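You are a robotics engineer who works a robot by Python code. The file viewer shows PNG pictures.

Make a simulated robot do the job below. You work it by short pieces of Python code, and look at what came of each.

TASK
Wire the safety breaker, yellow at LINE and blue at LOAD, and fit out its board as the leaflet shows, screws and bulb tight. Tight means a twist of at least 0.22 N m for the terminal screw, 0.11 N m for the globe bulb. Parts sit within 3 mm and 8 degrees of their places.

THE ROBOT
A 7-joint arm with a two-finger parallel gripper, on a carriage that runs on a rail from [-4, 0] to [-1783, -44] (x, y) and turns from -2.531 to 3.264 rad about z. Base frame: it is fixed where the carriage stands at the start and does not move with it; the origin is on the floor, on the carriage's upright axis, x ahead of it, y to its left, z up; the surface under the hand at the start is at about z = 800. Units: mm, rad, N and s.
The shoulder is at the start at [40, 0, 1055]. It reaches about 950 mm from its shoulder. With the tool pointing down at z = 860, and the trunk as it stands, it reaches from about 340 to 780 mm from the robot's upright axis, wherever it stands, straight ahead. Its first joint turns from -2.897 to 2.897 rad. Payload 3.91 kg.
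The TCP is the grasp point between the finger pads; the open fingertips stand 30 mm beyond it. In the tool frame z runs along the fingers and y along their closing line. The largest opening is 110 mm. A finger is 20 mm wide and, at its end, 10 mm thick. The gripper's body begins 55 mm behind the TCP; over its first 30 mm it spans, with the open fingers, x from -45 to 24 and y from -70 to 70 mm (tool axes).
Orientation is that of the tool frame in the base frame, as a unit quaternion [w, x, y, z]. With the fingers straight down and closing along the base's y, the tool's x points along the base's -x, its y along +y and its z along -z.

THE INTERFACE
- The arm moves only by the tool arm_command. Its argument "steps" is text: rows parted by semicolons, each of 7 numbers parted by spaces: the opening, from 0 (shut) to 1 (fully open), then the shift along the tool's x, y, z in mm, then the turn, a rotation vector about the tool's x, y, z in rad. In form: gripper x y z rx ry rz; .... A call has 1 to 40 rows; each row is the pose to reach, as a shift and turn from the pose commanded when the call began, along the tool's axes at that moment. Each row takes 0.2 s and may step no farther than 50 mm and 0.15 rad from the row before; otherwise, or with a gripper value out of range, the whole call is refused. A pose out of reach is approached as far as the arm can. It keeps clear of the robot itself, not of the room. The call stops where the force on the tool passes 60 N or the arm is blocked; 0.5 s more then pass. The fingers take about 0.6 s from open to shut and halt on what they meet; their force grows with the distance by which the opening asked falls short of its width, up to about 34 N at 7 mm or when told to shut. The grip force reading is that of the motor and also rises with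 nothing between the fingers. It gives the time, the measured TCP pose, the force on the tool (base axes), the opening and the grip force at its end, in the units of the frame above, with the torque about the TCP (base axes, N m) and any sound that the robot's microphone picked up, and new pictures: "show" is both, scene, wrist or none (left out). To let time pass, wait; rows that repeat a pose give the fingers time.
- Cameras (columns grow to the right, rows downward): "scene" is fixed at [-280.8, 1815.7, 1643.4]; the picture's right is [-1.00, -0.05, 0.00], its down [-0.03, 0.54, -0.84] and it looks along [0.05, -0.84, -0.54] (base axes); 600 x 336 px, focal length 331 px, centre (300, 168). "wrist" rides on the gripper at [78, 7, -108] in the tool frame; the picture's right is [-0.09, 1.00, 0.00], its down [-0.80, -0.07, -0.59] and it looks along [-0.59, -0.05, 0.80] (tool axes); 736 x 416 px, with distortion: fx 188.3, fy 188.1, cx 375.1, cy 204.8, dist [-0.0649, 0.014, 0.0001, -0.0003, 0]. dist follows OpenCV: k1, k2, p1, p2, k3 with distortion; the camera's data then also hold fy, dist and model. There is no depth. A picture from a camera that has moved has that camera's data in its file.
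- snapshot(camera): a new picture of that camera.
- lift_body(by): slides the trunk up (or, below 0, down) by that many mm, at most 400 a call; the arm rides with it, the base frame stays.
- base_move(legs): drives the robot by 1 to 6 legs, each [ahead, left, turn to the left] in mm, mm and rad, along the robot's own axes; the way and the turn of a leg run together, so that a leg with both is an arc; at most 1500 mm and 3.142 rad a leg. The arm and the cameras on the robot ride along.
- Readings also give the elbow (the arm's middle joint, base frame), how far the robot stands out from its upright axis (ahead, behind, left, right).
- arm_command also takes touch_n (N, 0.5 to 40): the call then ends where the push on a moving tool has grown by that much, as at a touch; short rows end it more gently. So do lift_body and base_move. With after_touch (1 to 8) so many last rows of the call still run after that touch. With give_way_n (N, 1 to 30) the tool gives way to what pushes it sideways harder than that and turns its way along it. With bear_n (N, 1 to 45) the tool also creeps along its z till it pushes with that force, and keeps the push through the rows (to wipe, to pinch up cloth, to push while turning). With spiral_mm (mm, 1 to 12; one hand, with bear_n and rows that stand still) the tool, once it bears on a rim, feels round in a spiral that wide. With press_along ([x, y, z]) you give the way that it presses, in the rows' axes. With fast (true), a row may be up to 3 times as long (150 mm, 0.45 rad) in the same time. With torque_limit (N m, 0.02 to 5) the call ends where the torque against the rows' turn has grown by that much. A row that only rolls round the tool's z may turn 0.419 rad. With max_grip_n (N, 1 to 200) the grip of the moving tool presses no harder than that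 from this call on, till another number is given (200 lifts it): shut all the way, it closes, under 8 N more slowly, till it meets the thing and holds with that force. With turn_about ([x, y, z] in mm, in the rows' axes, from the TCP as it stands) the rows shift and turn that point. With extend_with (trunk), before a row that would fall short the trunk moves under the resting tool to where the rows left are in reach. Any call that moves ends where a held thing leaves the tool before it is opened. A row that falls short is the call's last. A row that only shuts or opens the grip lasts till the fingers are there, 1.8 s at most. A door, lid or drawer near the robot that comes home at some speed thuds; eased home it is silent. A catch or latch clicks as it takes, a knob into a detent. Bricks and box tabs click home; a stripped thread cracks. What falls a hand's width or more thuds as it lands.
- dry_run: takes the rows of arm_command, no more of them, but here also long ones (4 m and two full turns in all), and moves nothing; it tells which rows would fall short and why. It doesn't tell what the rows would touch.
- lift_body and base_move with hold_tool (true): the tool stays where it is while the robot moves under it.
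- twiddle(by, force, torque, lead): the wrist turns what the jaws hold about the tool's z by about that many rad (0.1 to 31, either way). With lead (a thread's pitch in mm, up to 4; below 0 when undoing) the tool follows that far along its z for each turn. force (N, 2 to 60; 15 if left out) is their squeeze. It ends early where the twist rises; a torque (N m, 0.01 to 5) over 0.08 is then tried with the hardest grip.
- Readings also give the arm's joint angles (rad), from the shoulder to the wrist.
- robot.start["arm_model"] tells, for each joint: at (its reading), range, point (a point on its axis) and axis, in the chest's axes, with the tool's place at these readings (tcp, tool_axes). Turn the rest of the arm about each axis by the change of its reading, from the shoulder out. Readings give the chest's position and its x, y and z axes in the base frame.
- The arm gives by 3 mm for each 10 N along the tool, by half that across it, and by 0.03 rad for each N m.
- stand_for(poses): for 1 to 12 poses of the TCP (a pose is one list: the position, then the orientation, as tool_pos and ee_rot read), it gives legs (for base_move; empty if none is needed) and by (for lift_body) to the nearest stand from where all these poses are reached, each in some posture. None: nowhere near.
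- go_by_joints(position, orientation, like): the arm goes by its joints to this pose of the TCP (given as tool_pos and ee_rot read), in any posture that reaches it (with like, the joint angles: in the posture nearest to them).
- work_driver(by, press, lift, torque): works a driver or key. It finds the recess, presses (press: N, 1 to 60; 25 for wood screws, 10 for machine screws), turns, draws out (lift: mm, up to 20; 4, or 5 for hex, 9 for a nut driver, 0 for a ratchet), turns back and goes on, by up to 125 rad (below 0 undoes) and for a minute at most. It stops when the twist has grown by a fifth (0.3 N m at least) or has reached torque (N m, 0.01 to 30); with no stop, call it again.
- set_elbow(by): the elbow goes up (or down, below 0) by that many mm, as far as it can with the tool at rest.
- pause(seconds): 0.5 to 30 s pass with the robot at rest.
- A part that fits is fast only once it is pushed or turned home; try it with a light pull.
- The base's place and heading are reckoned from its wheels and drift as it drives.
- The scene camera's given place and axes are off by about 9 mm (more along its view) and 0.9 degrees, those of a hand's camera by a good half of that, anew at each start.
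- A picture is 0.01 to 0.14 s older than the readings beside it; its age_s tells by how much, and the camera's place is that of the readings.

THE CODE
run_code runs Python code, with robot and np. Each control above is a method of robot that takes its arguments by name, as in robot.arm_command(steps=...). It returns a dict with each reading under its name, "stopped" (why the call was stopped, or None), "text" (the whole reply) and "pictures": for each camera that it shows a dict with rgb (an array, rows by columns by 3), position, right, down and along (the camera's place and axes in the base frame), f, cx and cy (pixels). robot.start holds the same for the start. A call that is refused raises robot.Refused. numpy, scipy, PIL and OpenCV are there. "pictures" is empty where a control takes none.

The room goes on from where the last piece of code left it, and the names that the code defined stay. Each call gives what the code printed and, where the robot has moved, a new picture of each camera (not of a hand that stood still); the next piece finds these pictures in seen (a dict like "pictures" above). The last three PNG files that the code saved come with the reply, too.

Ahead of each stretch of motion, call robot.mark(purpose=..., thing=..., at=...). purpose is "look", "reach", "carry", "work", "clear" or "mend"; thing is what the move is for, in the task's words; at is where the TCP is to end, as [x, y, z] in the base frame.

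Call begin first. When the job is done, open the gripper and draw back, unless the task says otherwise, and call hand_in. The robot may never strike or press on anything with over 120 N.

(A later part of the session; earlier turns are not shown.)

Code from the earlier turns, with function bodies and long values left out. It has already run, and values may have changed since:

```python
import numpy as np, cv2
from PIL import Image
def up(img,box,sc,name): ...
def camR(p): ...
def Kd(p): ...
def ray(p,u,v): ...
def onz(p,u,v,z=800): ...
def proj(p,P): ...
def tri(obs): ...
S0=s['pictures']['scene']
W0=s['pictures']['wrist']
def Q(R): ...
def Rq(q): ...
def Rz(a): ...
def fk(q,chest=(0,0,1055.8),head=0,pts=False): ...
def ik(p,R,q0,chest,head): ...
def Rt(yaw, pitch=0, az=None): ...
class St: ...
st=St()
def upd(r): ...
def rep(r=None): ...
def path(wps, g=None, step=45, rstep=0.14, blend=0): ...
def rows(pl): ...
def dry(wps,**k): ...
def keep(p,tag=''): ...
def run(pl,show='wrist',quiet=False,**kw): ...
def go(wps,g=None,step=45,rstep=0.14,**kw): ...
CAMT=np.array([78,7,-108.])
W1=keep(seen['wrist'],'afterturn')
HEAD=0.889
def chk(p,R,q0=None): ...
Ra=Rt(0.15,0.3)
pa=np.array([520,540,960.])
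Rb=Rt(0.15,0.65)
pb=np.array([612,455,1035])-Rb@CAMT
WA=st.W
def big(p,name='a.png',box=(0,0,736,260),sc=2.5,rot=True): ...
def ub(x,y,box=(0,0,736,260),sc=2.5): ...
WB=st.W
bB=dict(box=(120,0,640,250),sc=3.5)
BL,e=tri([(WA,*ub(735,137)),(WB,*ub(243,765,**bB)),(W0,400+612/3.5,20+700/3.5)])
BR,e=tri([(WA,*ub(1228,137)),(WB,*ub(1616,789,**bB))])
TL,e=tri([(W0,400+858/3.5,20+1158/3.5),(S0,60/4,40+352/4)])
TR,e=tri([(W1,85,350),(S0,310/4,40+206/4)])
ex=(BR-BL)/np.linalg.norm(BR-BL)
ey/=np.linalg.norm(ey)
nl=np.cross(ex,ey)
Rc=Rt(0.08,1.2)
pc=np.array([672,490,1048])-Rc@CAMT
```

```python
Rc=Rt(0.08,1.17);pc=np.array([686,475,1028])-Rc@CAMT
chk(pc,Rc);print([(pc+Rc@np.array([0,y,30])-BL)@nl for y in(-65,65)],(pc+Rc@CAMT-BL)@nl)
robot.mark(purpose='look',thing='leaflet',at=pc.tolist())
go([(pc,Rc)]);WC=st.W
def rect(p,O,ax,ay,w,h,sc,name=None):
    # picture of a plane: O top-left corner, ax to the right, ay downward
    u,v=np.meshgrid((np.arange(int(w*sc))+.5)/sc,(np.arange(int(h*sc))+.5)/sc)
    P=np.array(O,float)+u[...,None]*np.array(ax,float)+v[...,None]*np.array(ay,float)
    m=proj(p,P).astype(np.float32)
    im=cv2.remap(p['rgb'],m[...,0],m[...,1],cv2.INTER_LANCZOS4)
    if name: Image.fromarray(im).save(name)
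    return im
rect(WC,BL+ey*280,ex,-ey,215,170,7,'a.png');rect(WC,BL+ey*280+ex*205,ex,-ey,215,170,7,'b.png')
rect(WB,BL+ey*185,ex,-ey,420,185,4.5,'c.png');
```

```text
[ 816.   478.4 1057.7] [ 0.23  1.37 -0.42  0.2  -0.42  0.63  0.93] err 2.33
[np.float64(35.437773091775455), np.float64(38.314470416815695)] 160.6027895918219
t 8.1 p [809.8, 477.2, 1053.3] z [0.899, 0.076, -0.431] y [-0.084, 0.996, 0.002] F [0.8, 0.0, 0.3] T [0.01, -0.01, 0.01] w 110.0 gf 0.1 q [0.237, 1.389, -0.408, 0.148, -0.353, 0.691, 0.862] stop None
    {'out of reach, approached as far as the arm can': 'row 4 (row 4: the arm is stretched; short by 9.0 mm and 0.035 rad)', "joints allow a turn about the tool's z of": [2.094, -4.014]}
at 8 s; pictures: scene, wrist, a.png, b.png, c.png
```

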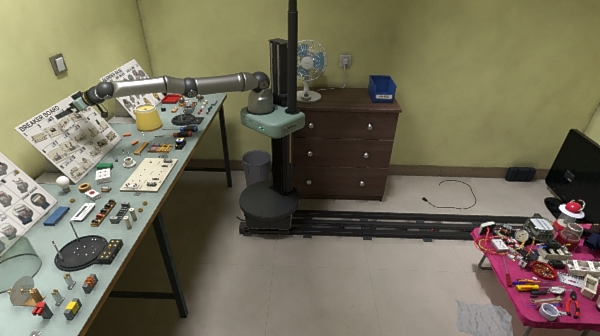

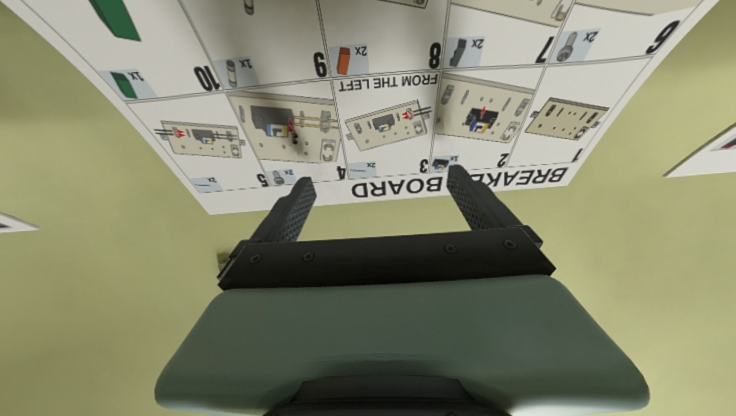

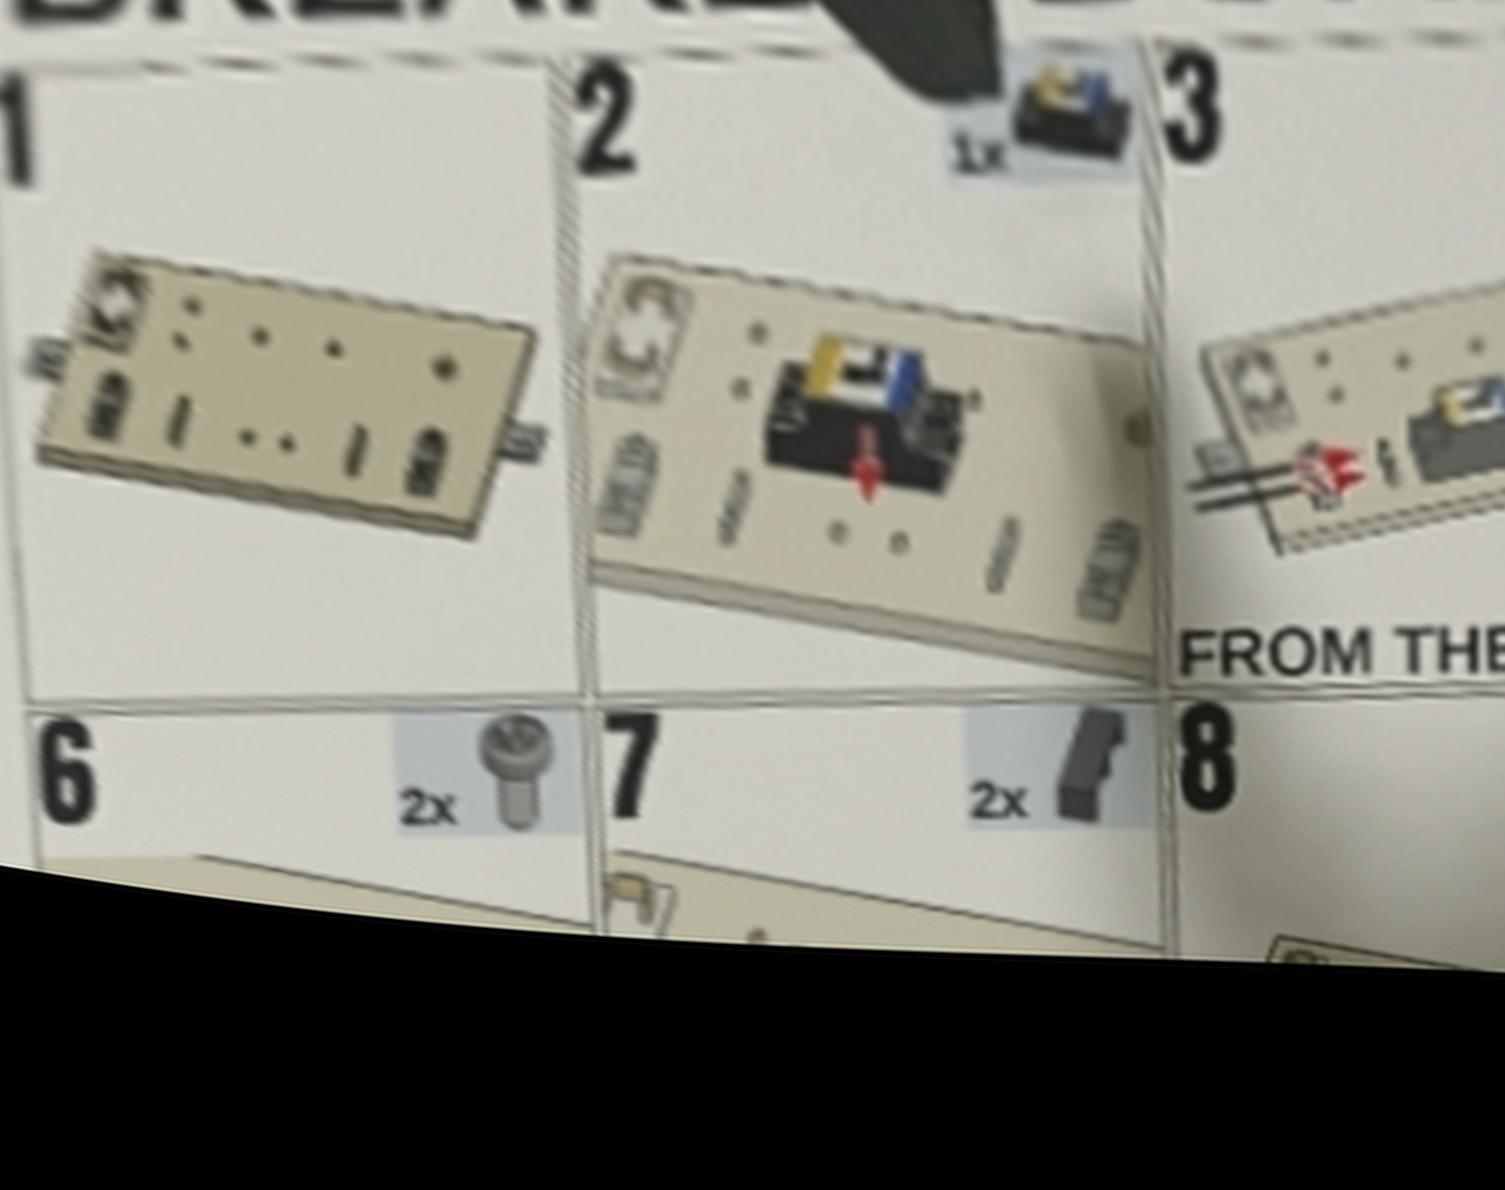

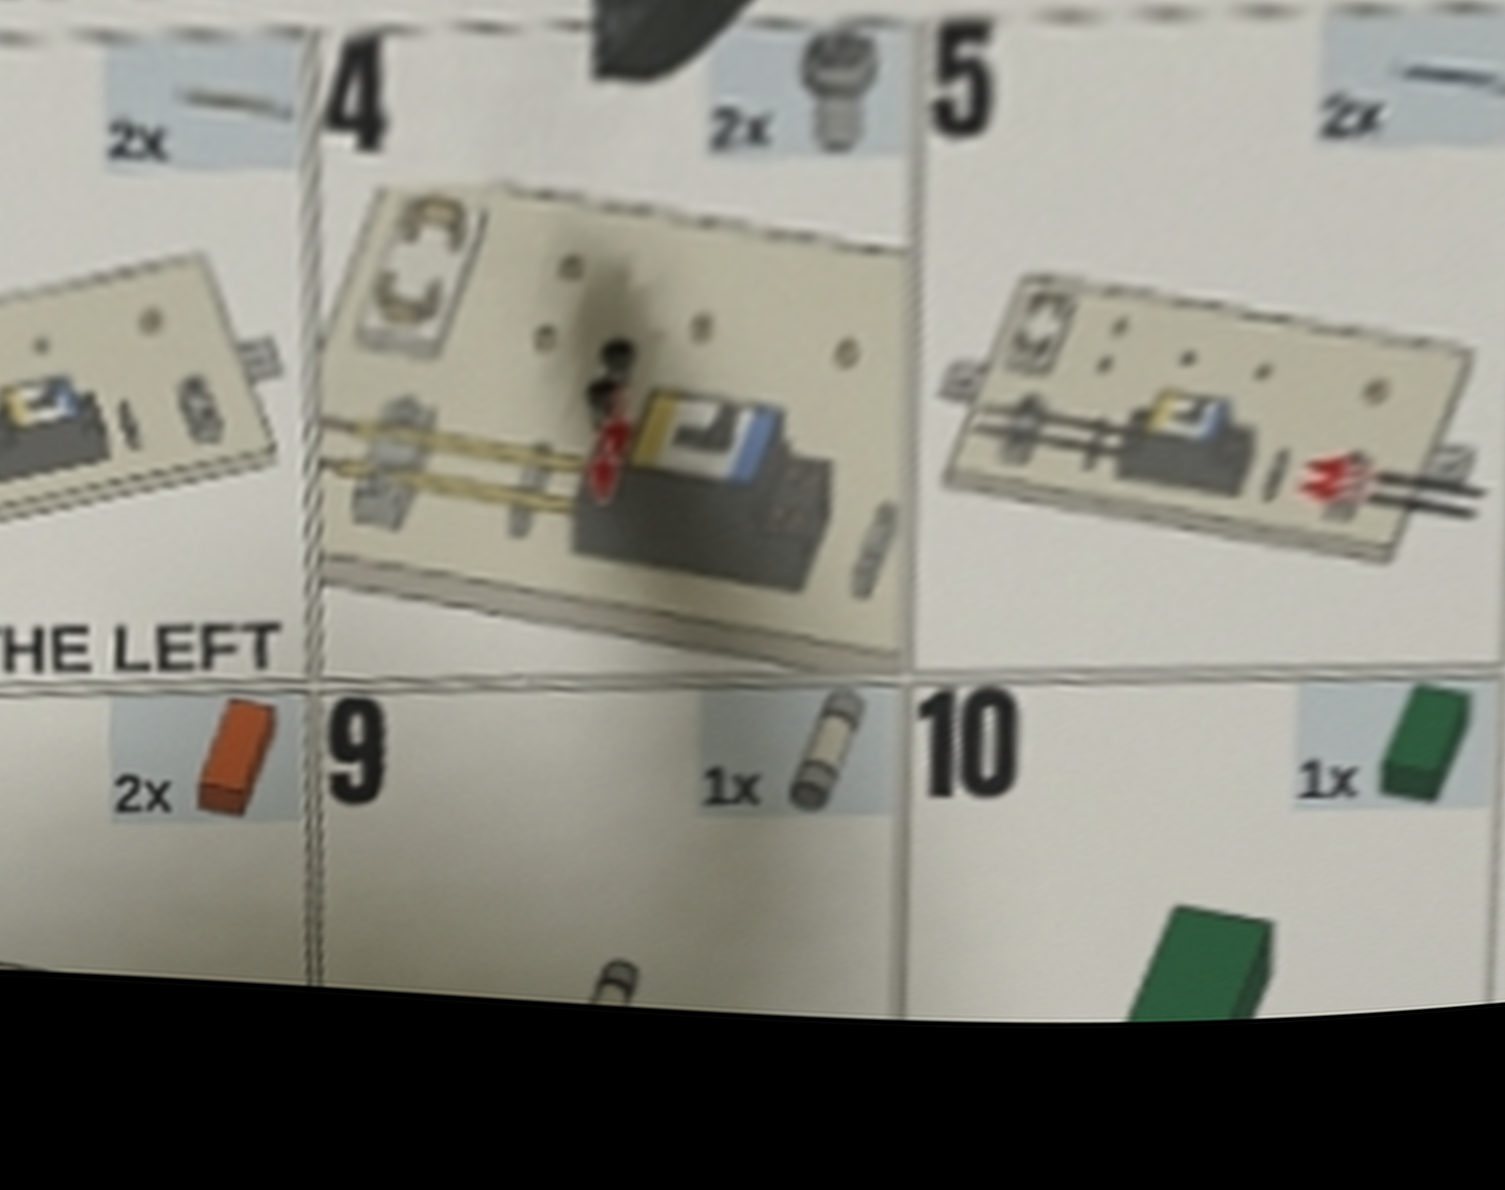

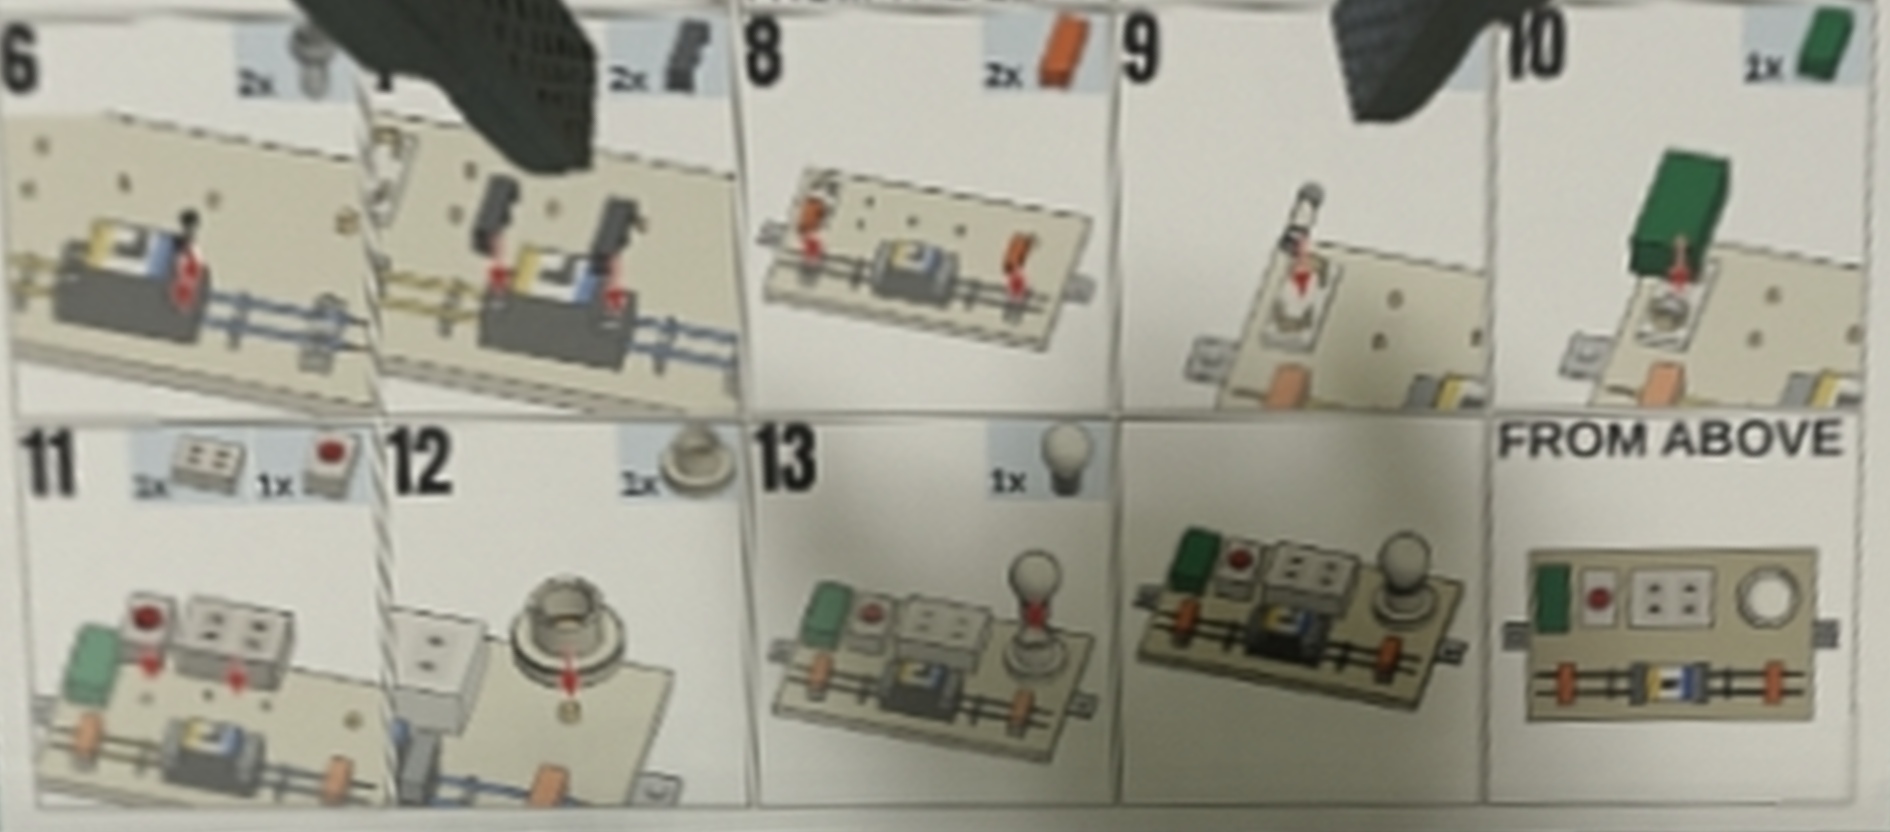

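```python
from PIL import ImageDraw
def top(p,x0,x1,y0,y1,z=800,sc=4,name='a.png',grid=20,marks=()):
    # top view: +x up, +y left
    im=rect(p,(x1,y1,z),(0,-1,0),(-1,0,0),y1-y0,x1-x0,sc)
    I=Image.fromarray(im);d=ImageDraw.Draw(I)
    if grid:
        for x in range(int(np.ceil(x0/grid)*grid),int(x1)+1,grid):
            v=(x1-x)*sc;d.line([(0,v),(8,v)],fill='red');d.text((10,v-5),str(x),fill='red')
            for y in range(int(np.ceil(y0/grid)*grid),int(y1)+1,grid):
                u=(y1-y)*sc;d.point([(u,v),(u+1,v),(u-1,v),(u,v+1),(u,v-1)],fill='red')
        for y in range(int(np.ceil(y0/grid)*grid),int(y1)+1,grid):
            u=(y1-y)*sc;d.line([(u,0),(u,8)],fill='red');d.text((u-8,10),str(y),fill='red')
    for m in marks:
        u=(y1-m[1])*sc;v=(x1-m[0])*sc;d.line([(u-5,v),(u+5,v)],fill='lime');d.line([(u,v-5),(u,v+5)],fill='lime')
    if name:I.save(name)
    return I
top(WA,420,780,220,880,sc=2.8,name='a.png');top(W0,340,780,220,880,sc=2.8,name='b.png');top(W1,340,780,120,560,sc=2.8,name='c.png');
```

```text
at 8 s; pictures: a.png, b.png, c.png
```

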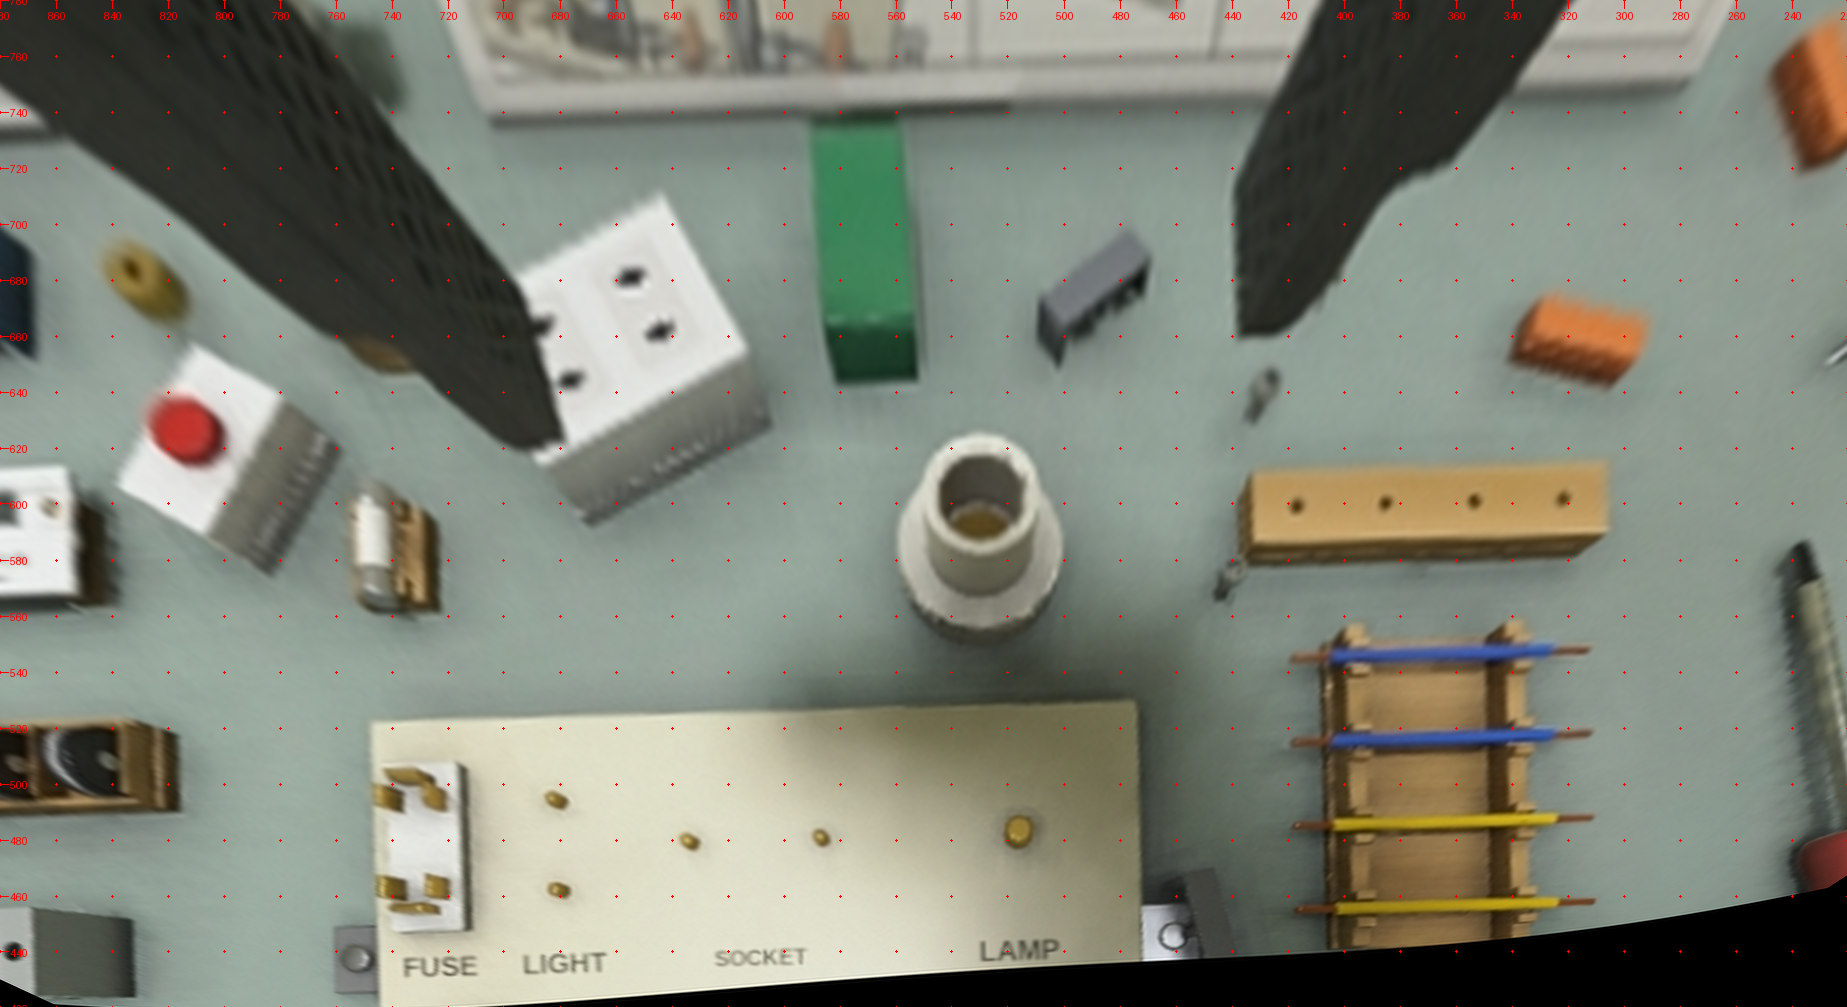

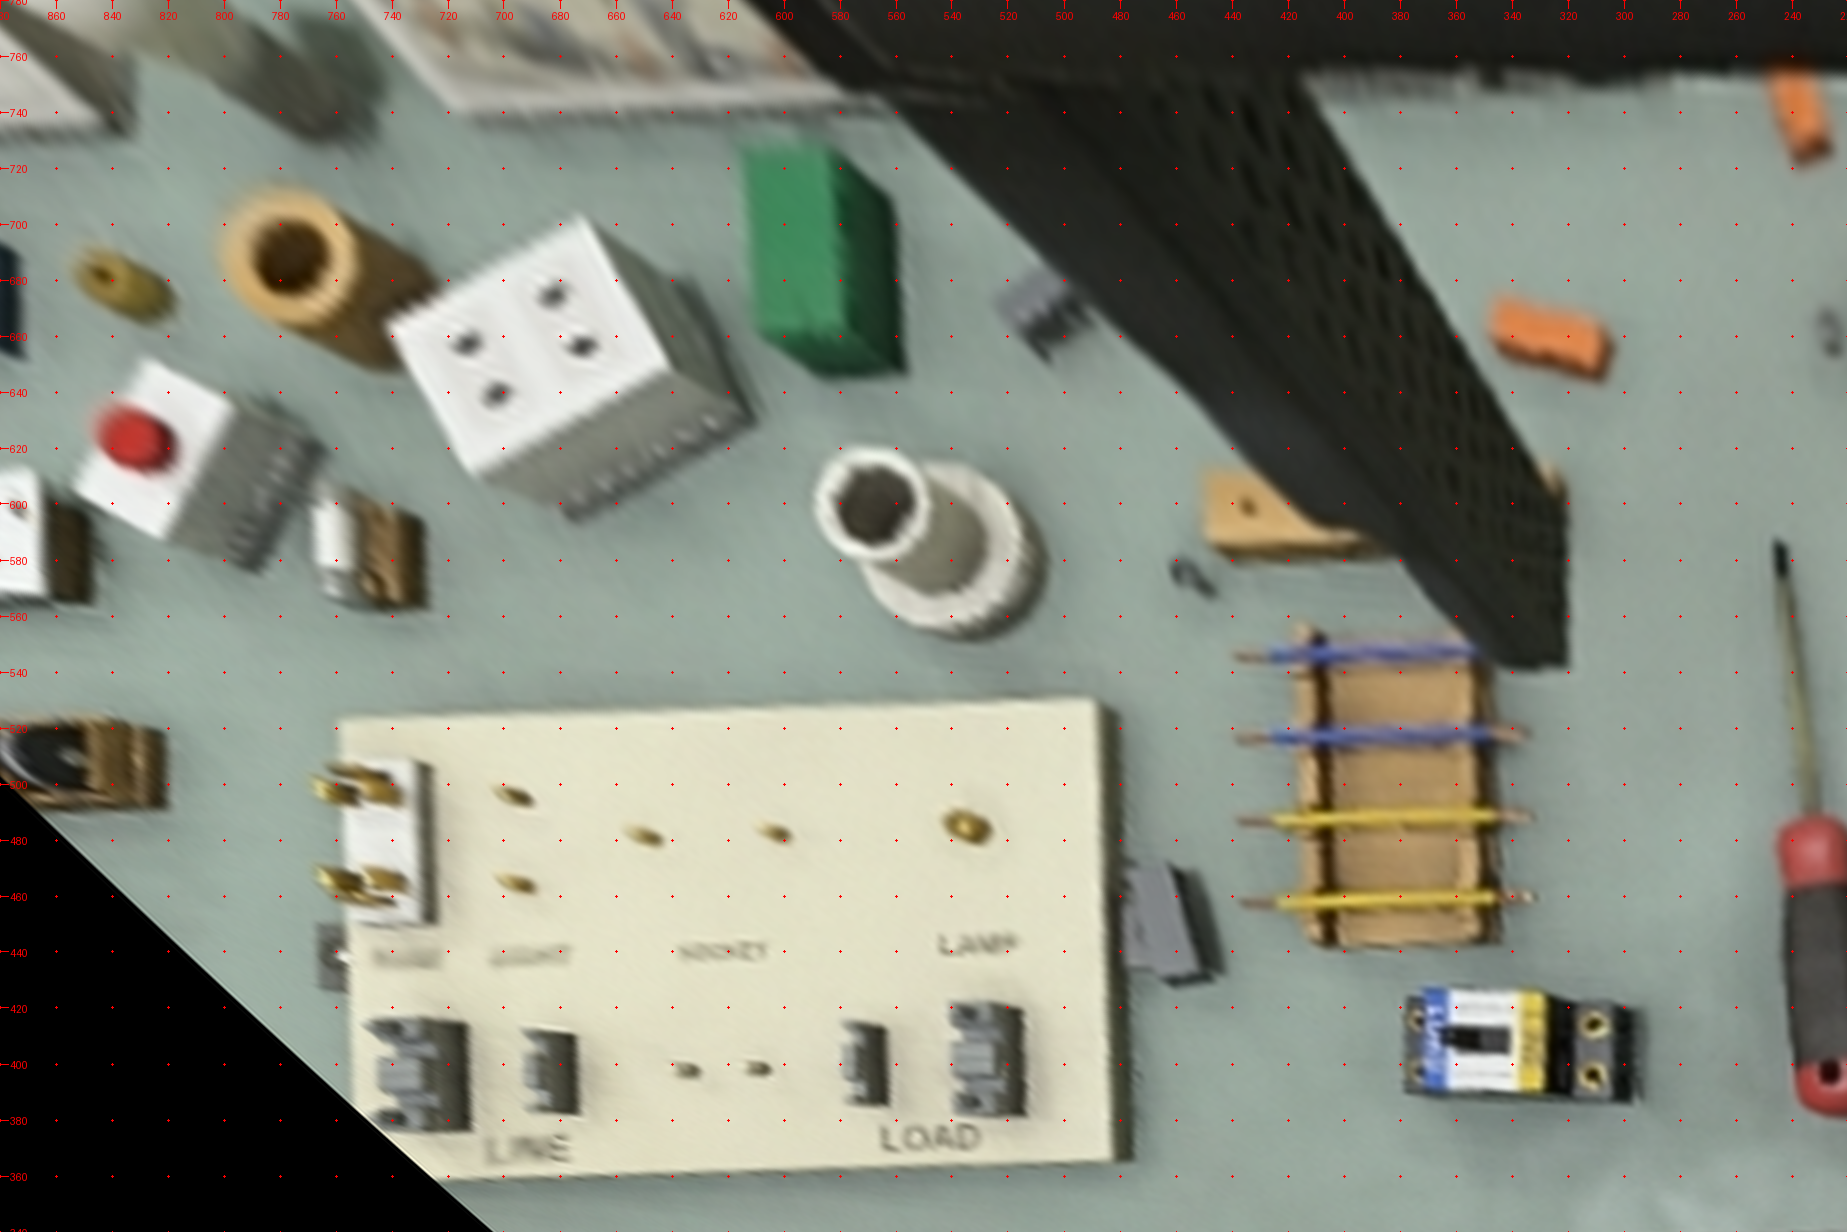

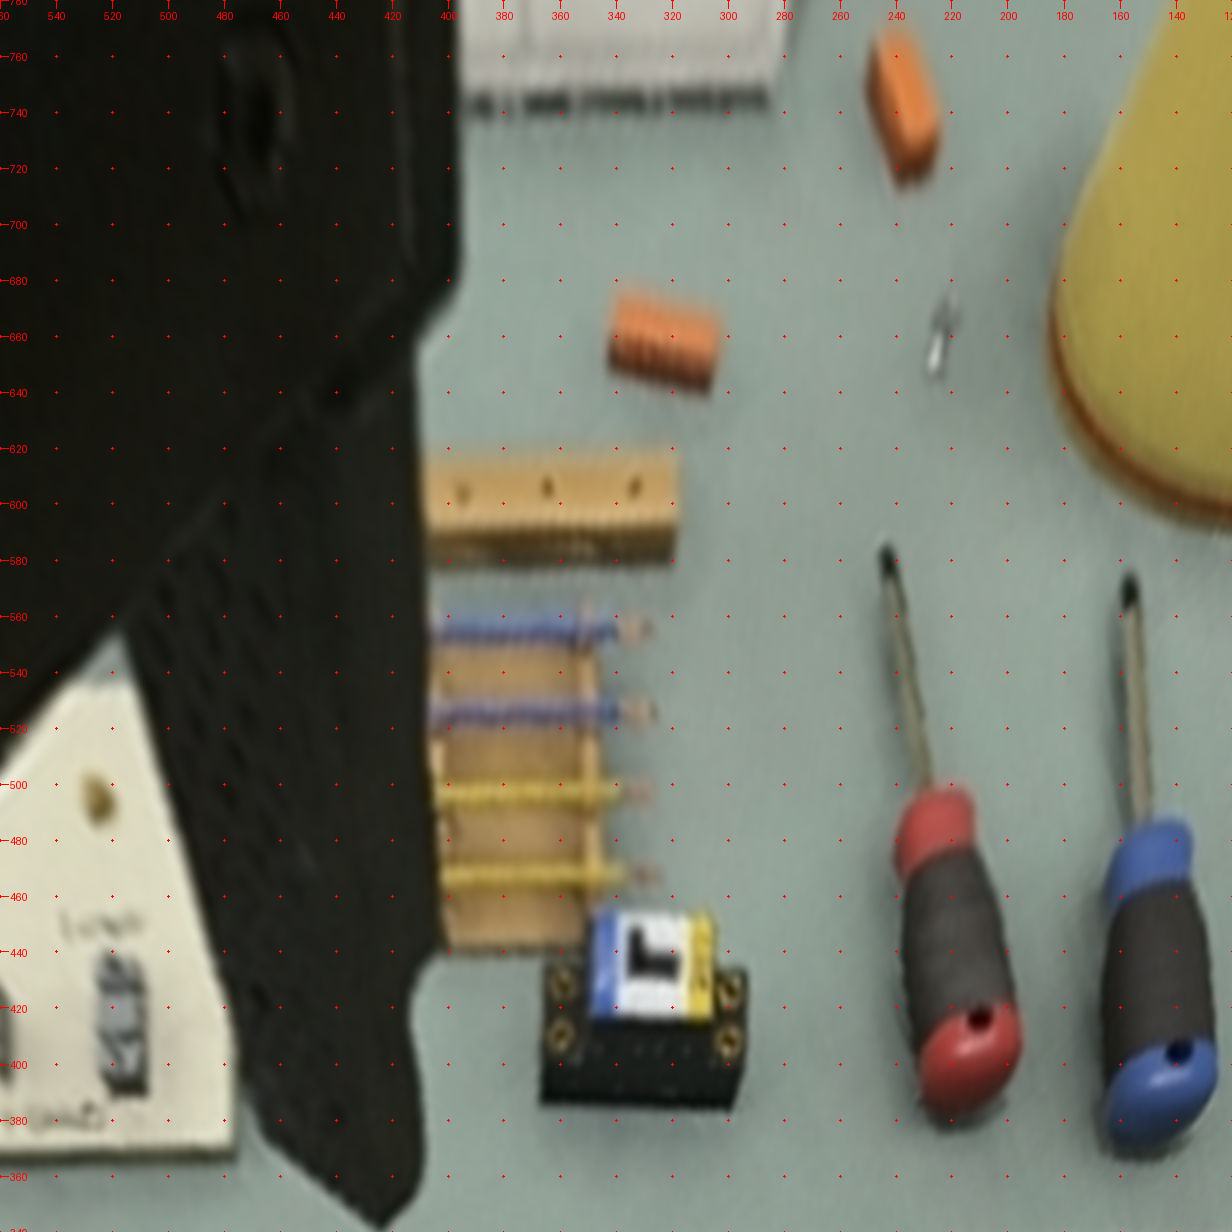

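```python
p1=np.array([650,410,925.]);R1=Rt(-0.25,0.12,az=0.56)
chk(p1,R1)
robot.mark(purpose='reach',thing='safety breaker',at=[405,333,900])
go([((730,450,1010),Rt(0,0.75,az=0.2)),(p1,R1)]);WD=st.W
big(WD);top(WD,500,780,160,860,sc=2.6,name='b.png');
```

```text
[650. 410. 925.] [ 0.33  1.08 -0.03  0.8   0.03  1.14  0.78] err 0.0
t 10.4 p [650.2, 407.8, 925.5] z [0.105, 0.067, -0.992] y [0.246, 0.965, 0.091] F [0.2, -0.1, 0.5] T [0.02, 0.02, -0.01] w 110.0 gf 0.0 q [0.335, 1.063, -0.026, 0.826, 0.028, 1.129, 0.784] stop None
    {"joints allow a turn about the tool's z of": [2.443, -4.014]}
at 10 s; pictures: scene, wrist, a.png, b.png
```

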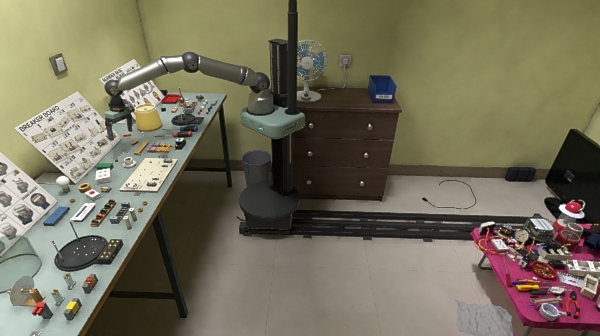

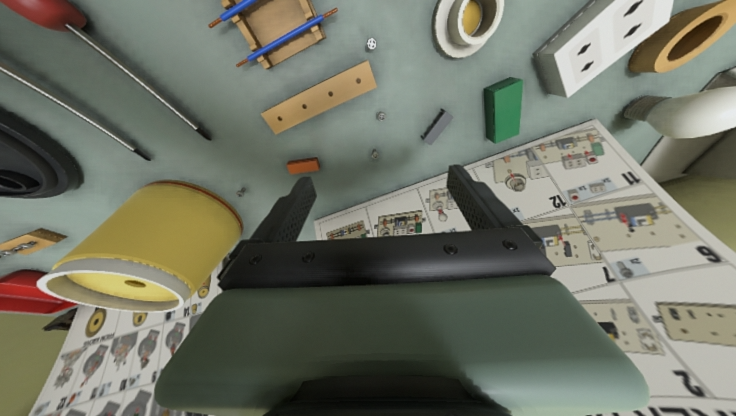

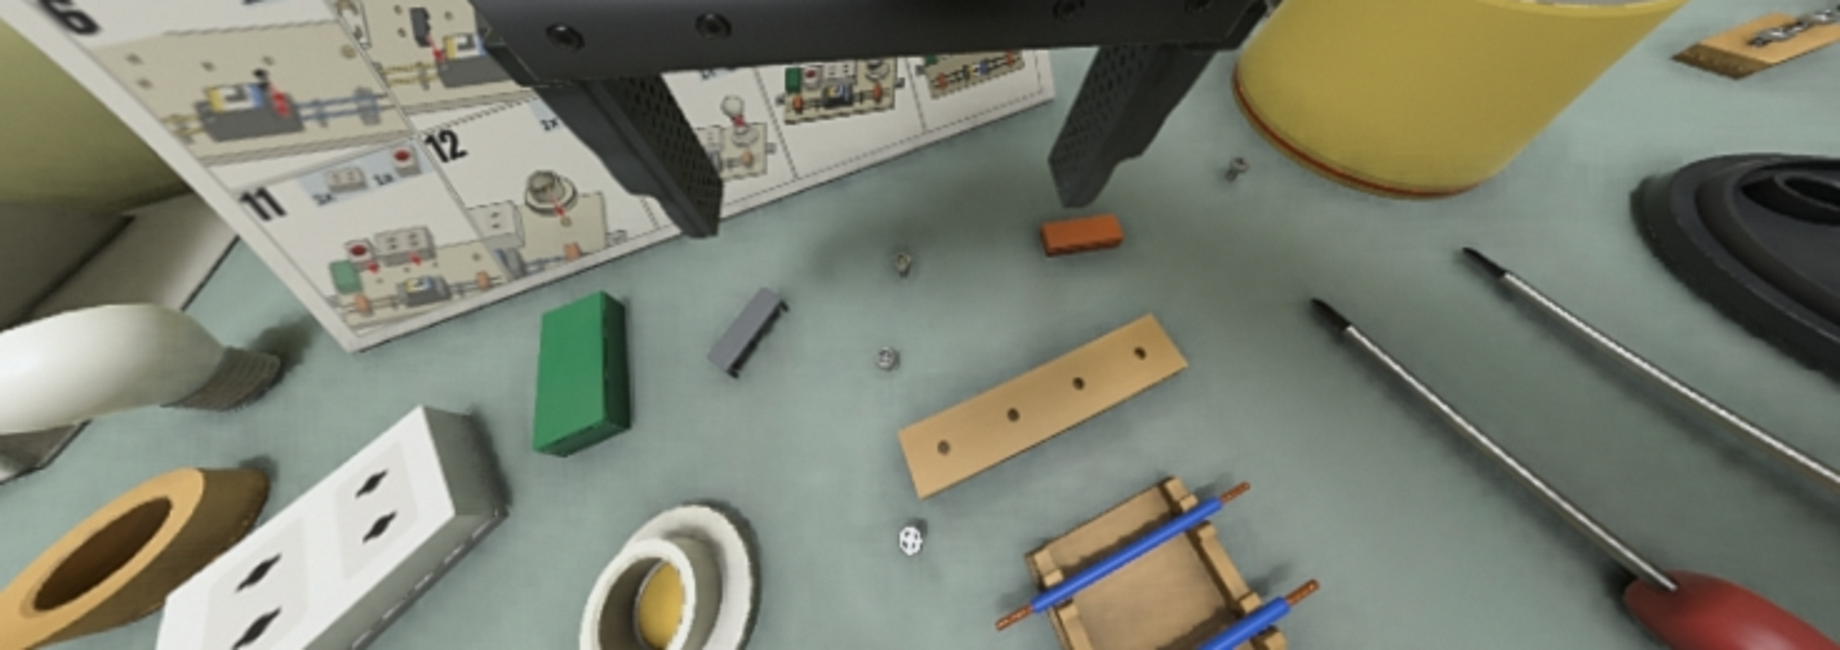

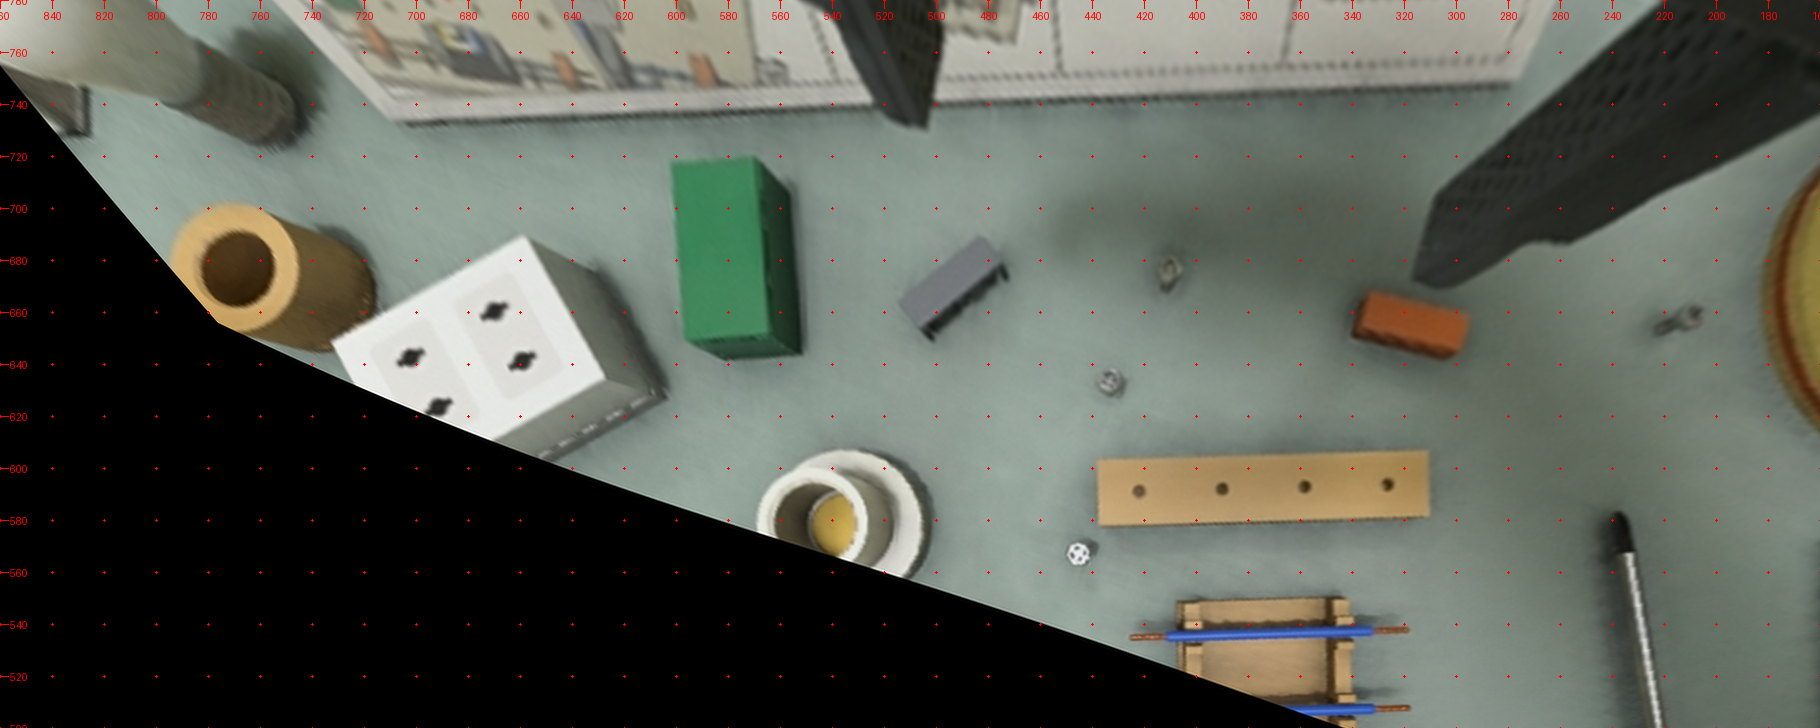

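```python
p2=np.array([425,545,885.]);R2=Rt(-1.35)
chk(p2,R2)
robot.mark(purpose='reach',thing='safety breaker',at=[405,333,900])
go([((540,490,915),Rt(-0.8)),(p2,R2)]);WE=st.W
big(WE,rot=False);top(WE,340,560,380,680,z=812,sc=5,name='b.png');
```

```text
[425. 545. 885.] [-0.17  0.95 -0.28  1.21  0.26  1.02  2.11] err 0.0
t 12.7 p [424.0, 543.3, 883.2] z [0.007, -0.008, -1.0] y [0.976, 0.216, 0.005] F [0.1, 0.9, 0.8] T [-0.02, 0.01, -0.03] w 110.0 gf 0.0 q [-0.145, 0.942, -0.223, 1.215, 0.204, 1.007, 2.143] stop None
    {"joints allow a turn about the tool's z of": [1.222, -5.76]}
at 13 s; pictures: scene, wrist, a.png, b.png
```

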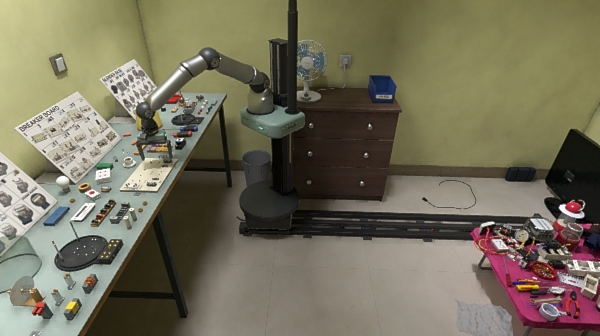

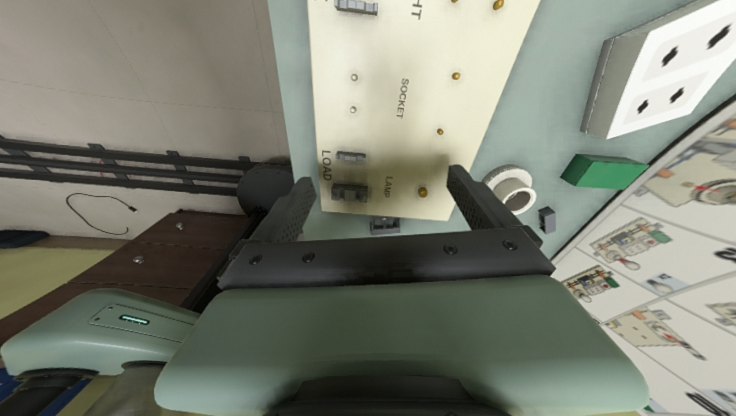

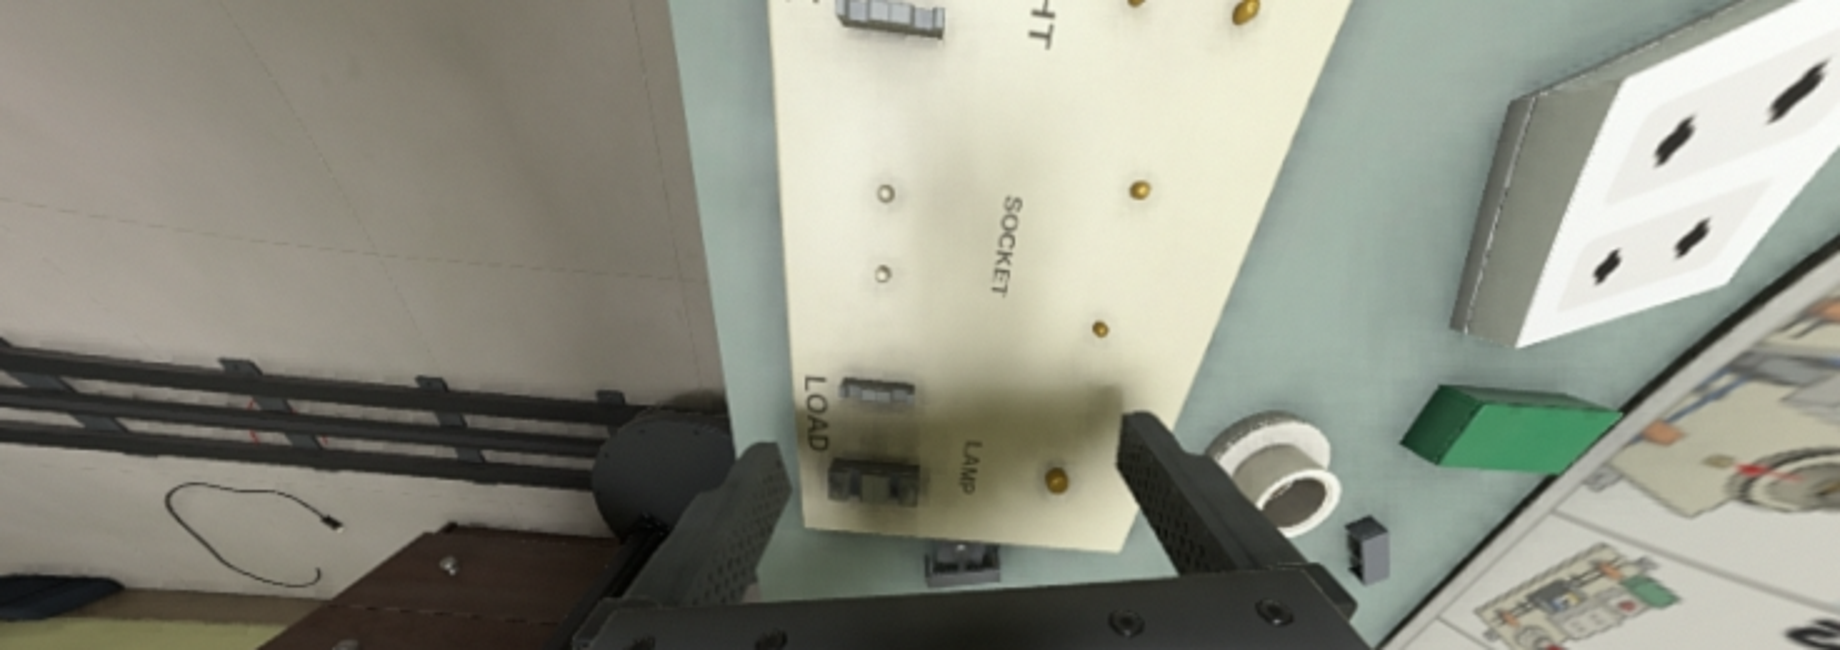

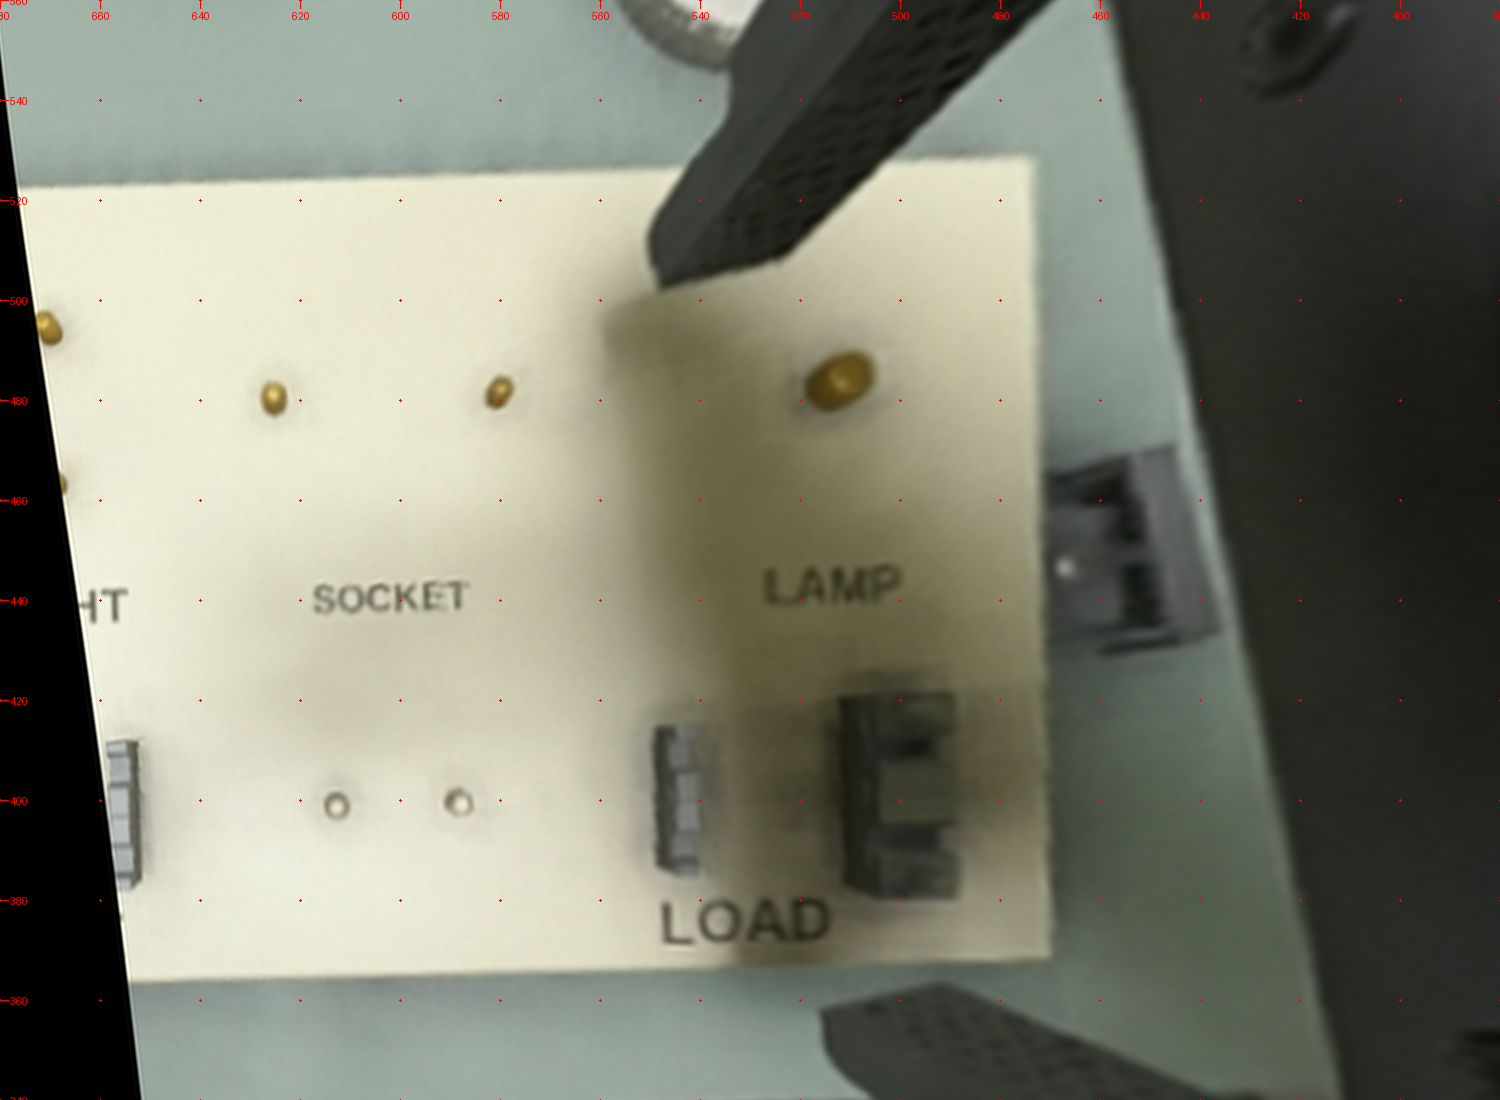

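```python
p3=np.array([404,333,895.]);R3=Rt(-1.59)
chk(p3,R3)
robot.mark(purpose='reach',thing='safety breaker',at=p3.tolist())
go([(p3,R3)],g=0.55);WF=st.W
big(WF,rot=False,box=(200,0,600,260),sc=4);top(WF,360,560,280,460,z=812,sc=5,name='b.png');
```

```text
[404. 333. 895.] [-0.02  0.57 -0.3   1.92  0.25  0.69  2.05] err 0.0
t 14.3 p [403.1, 332.2, 893.9] z [0.007, -0.004, -1.0] y [1.0, -0.014, 0.007] F [0.4, 0.5, -0.7] T [0.01, 0.0, -0.03] w 60.3 gf 0.1 q [-0.009, 0.565, -0.279, 1.927, 0.229, 0.677, 2.065] stop None
    {"joints allow a turn about the tool's z of": [1.571, -6.109]}
at 14 s; pictures: scene, wrist, a.png, b.png
```

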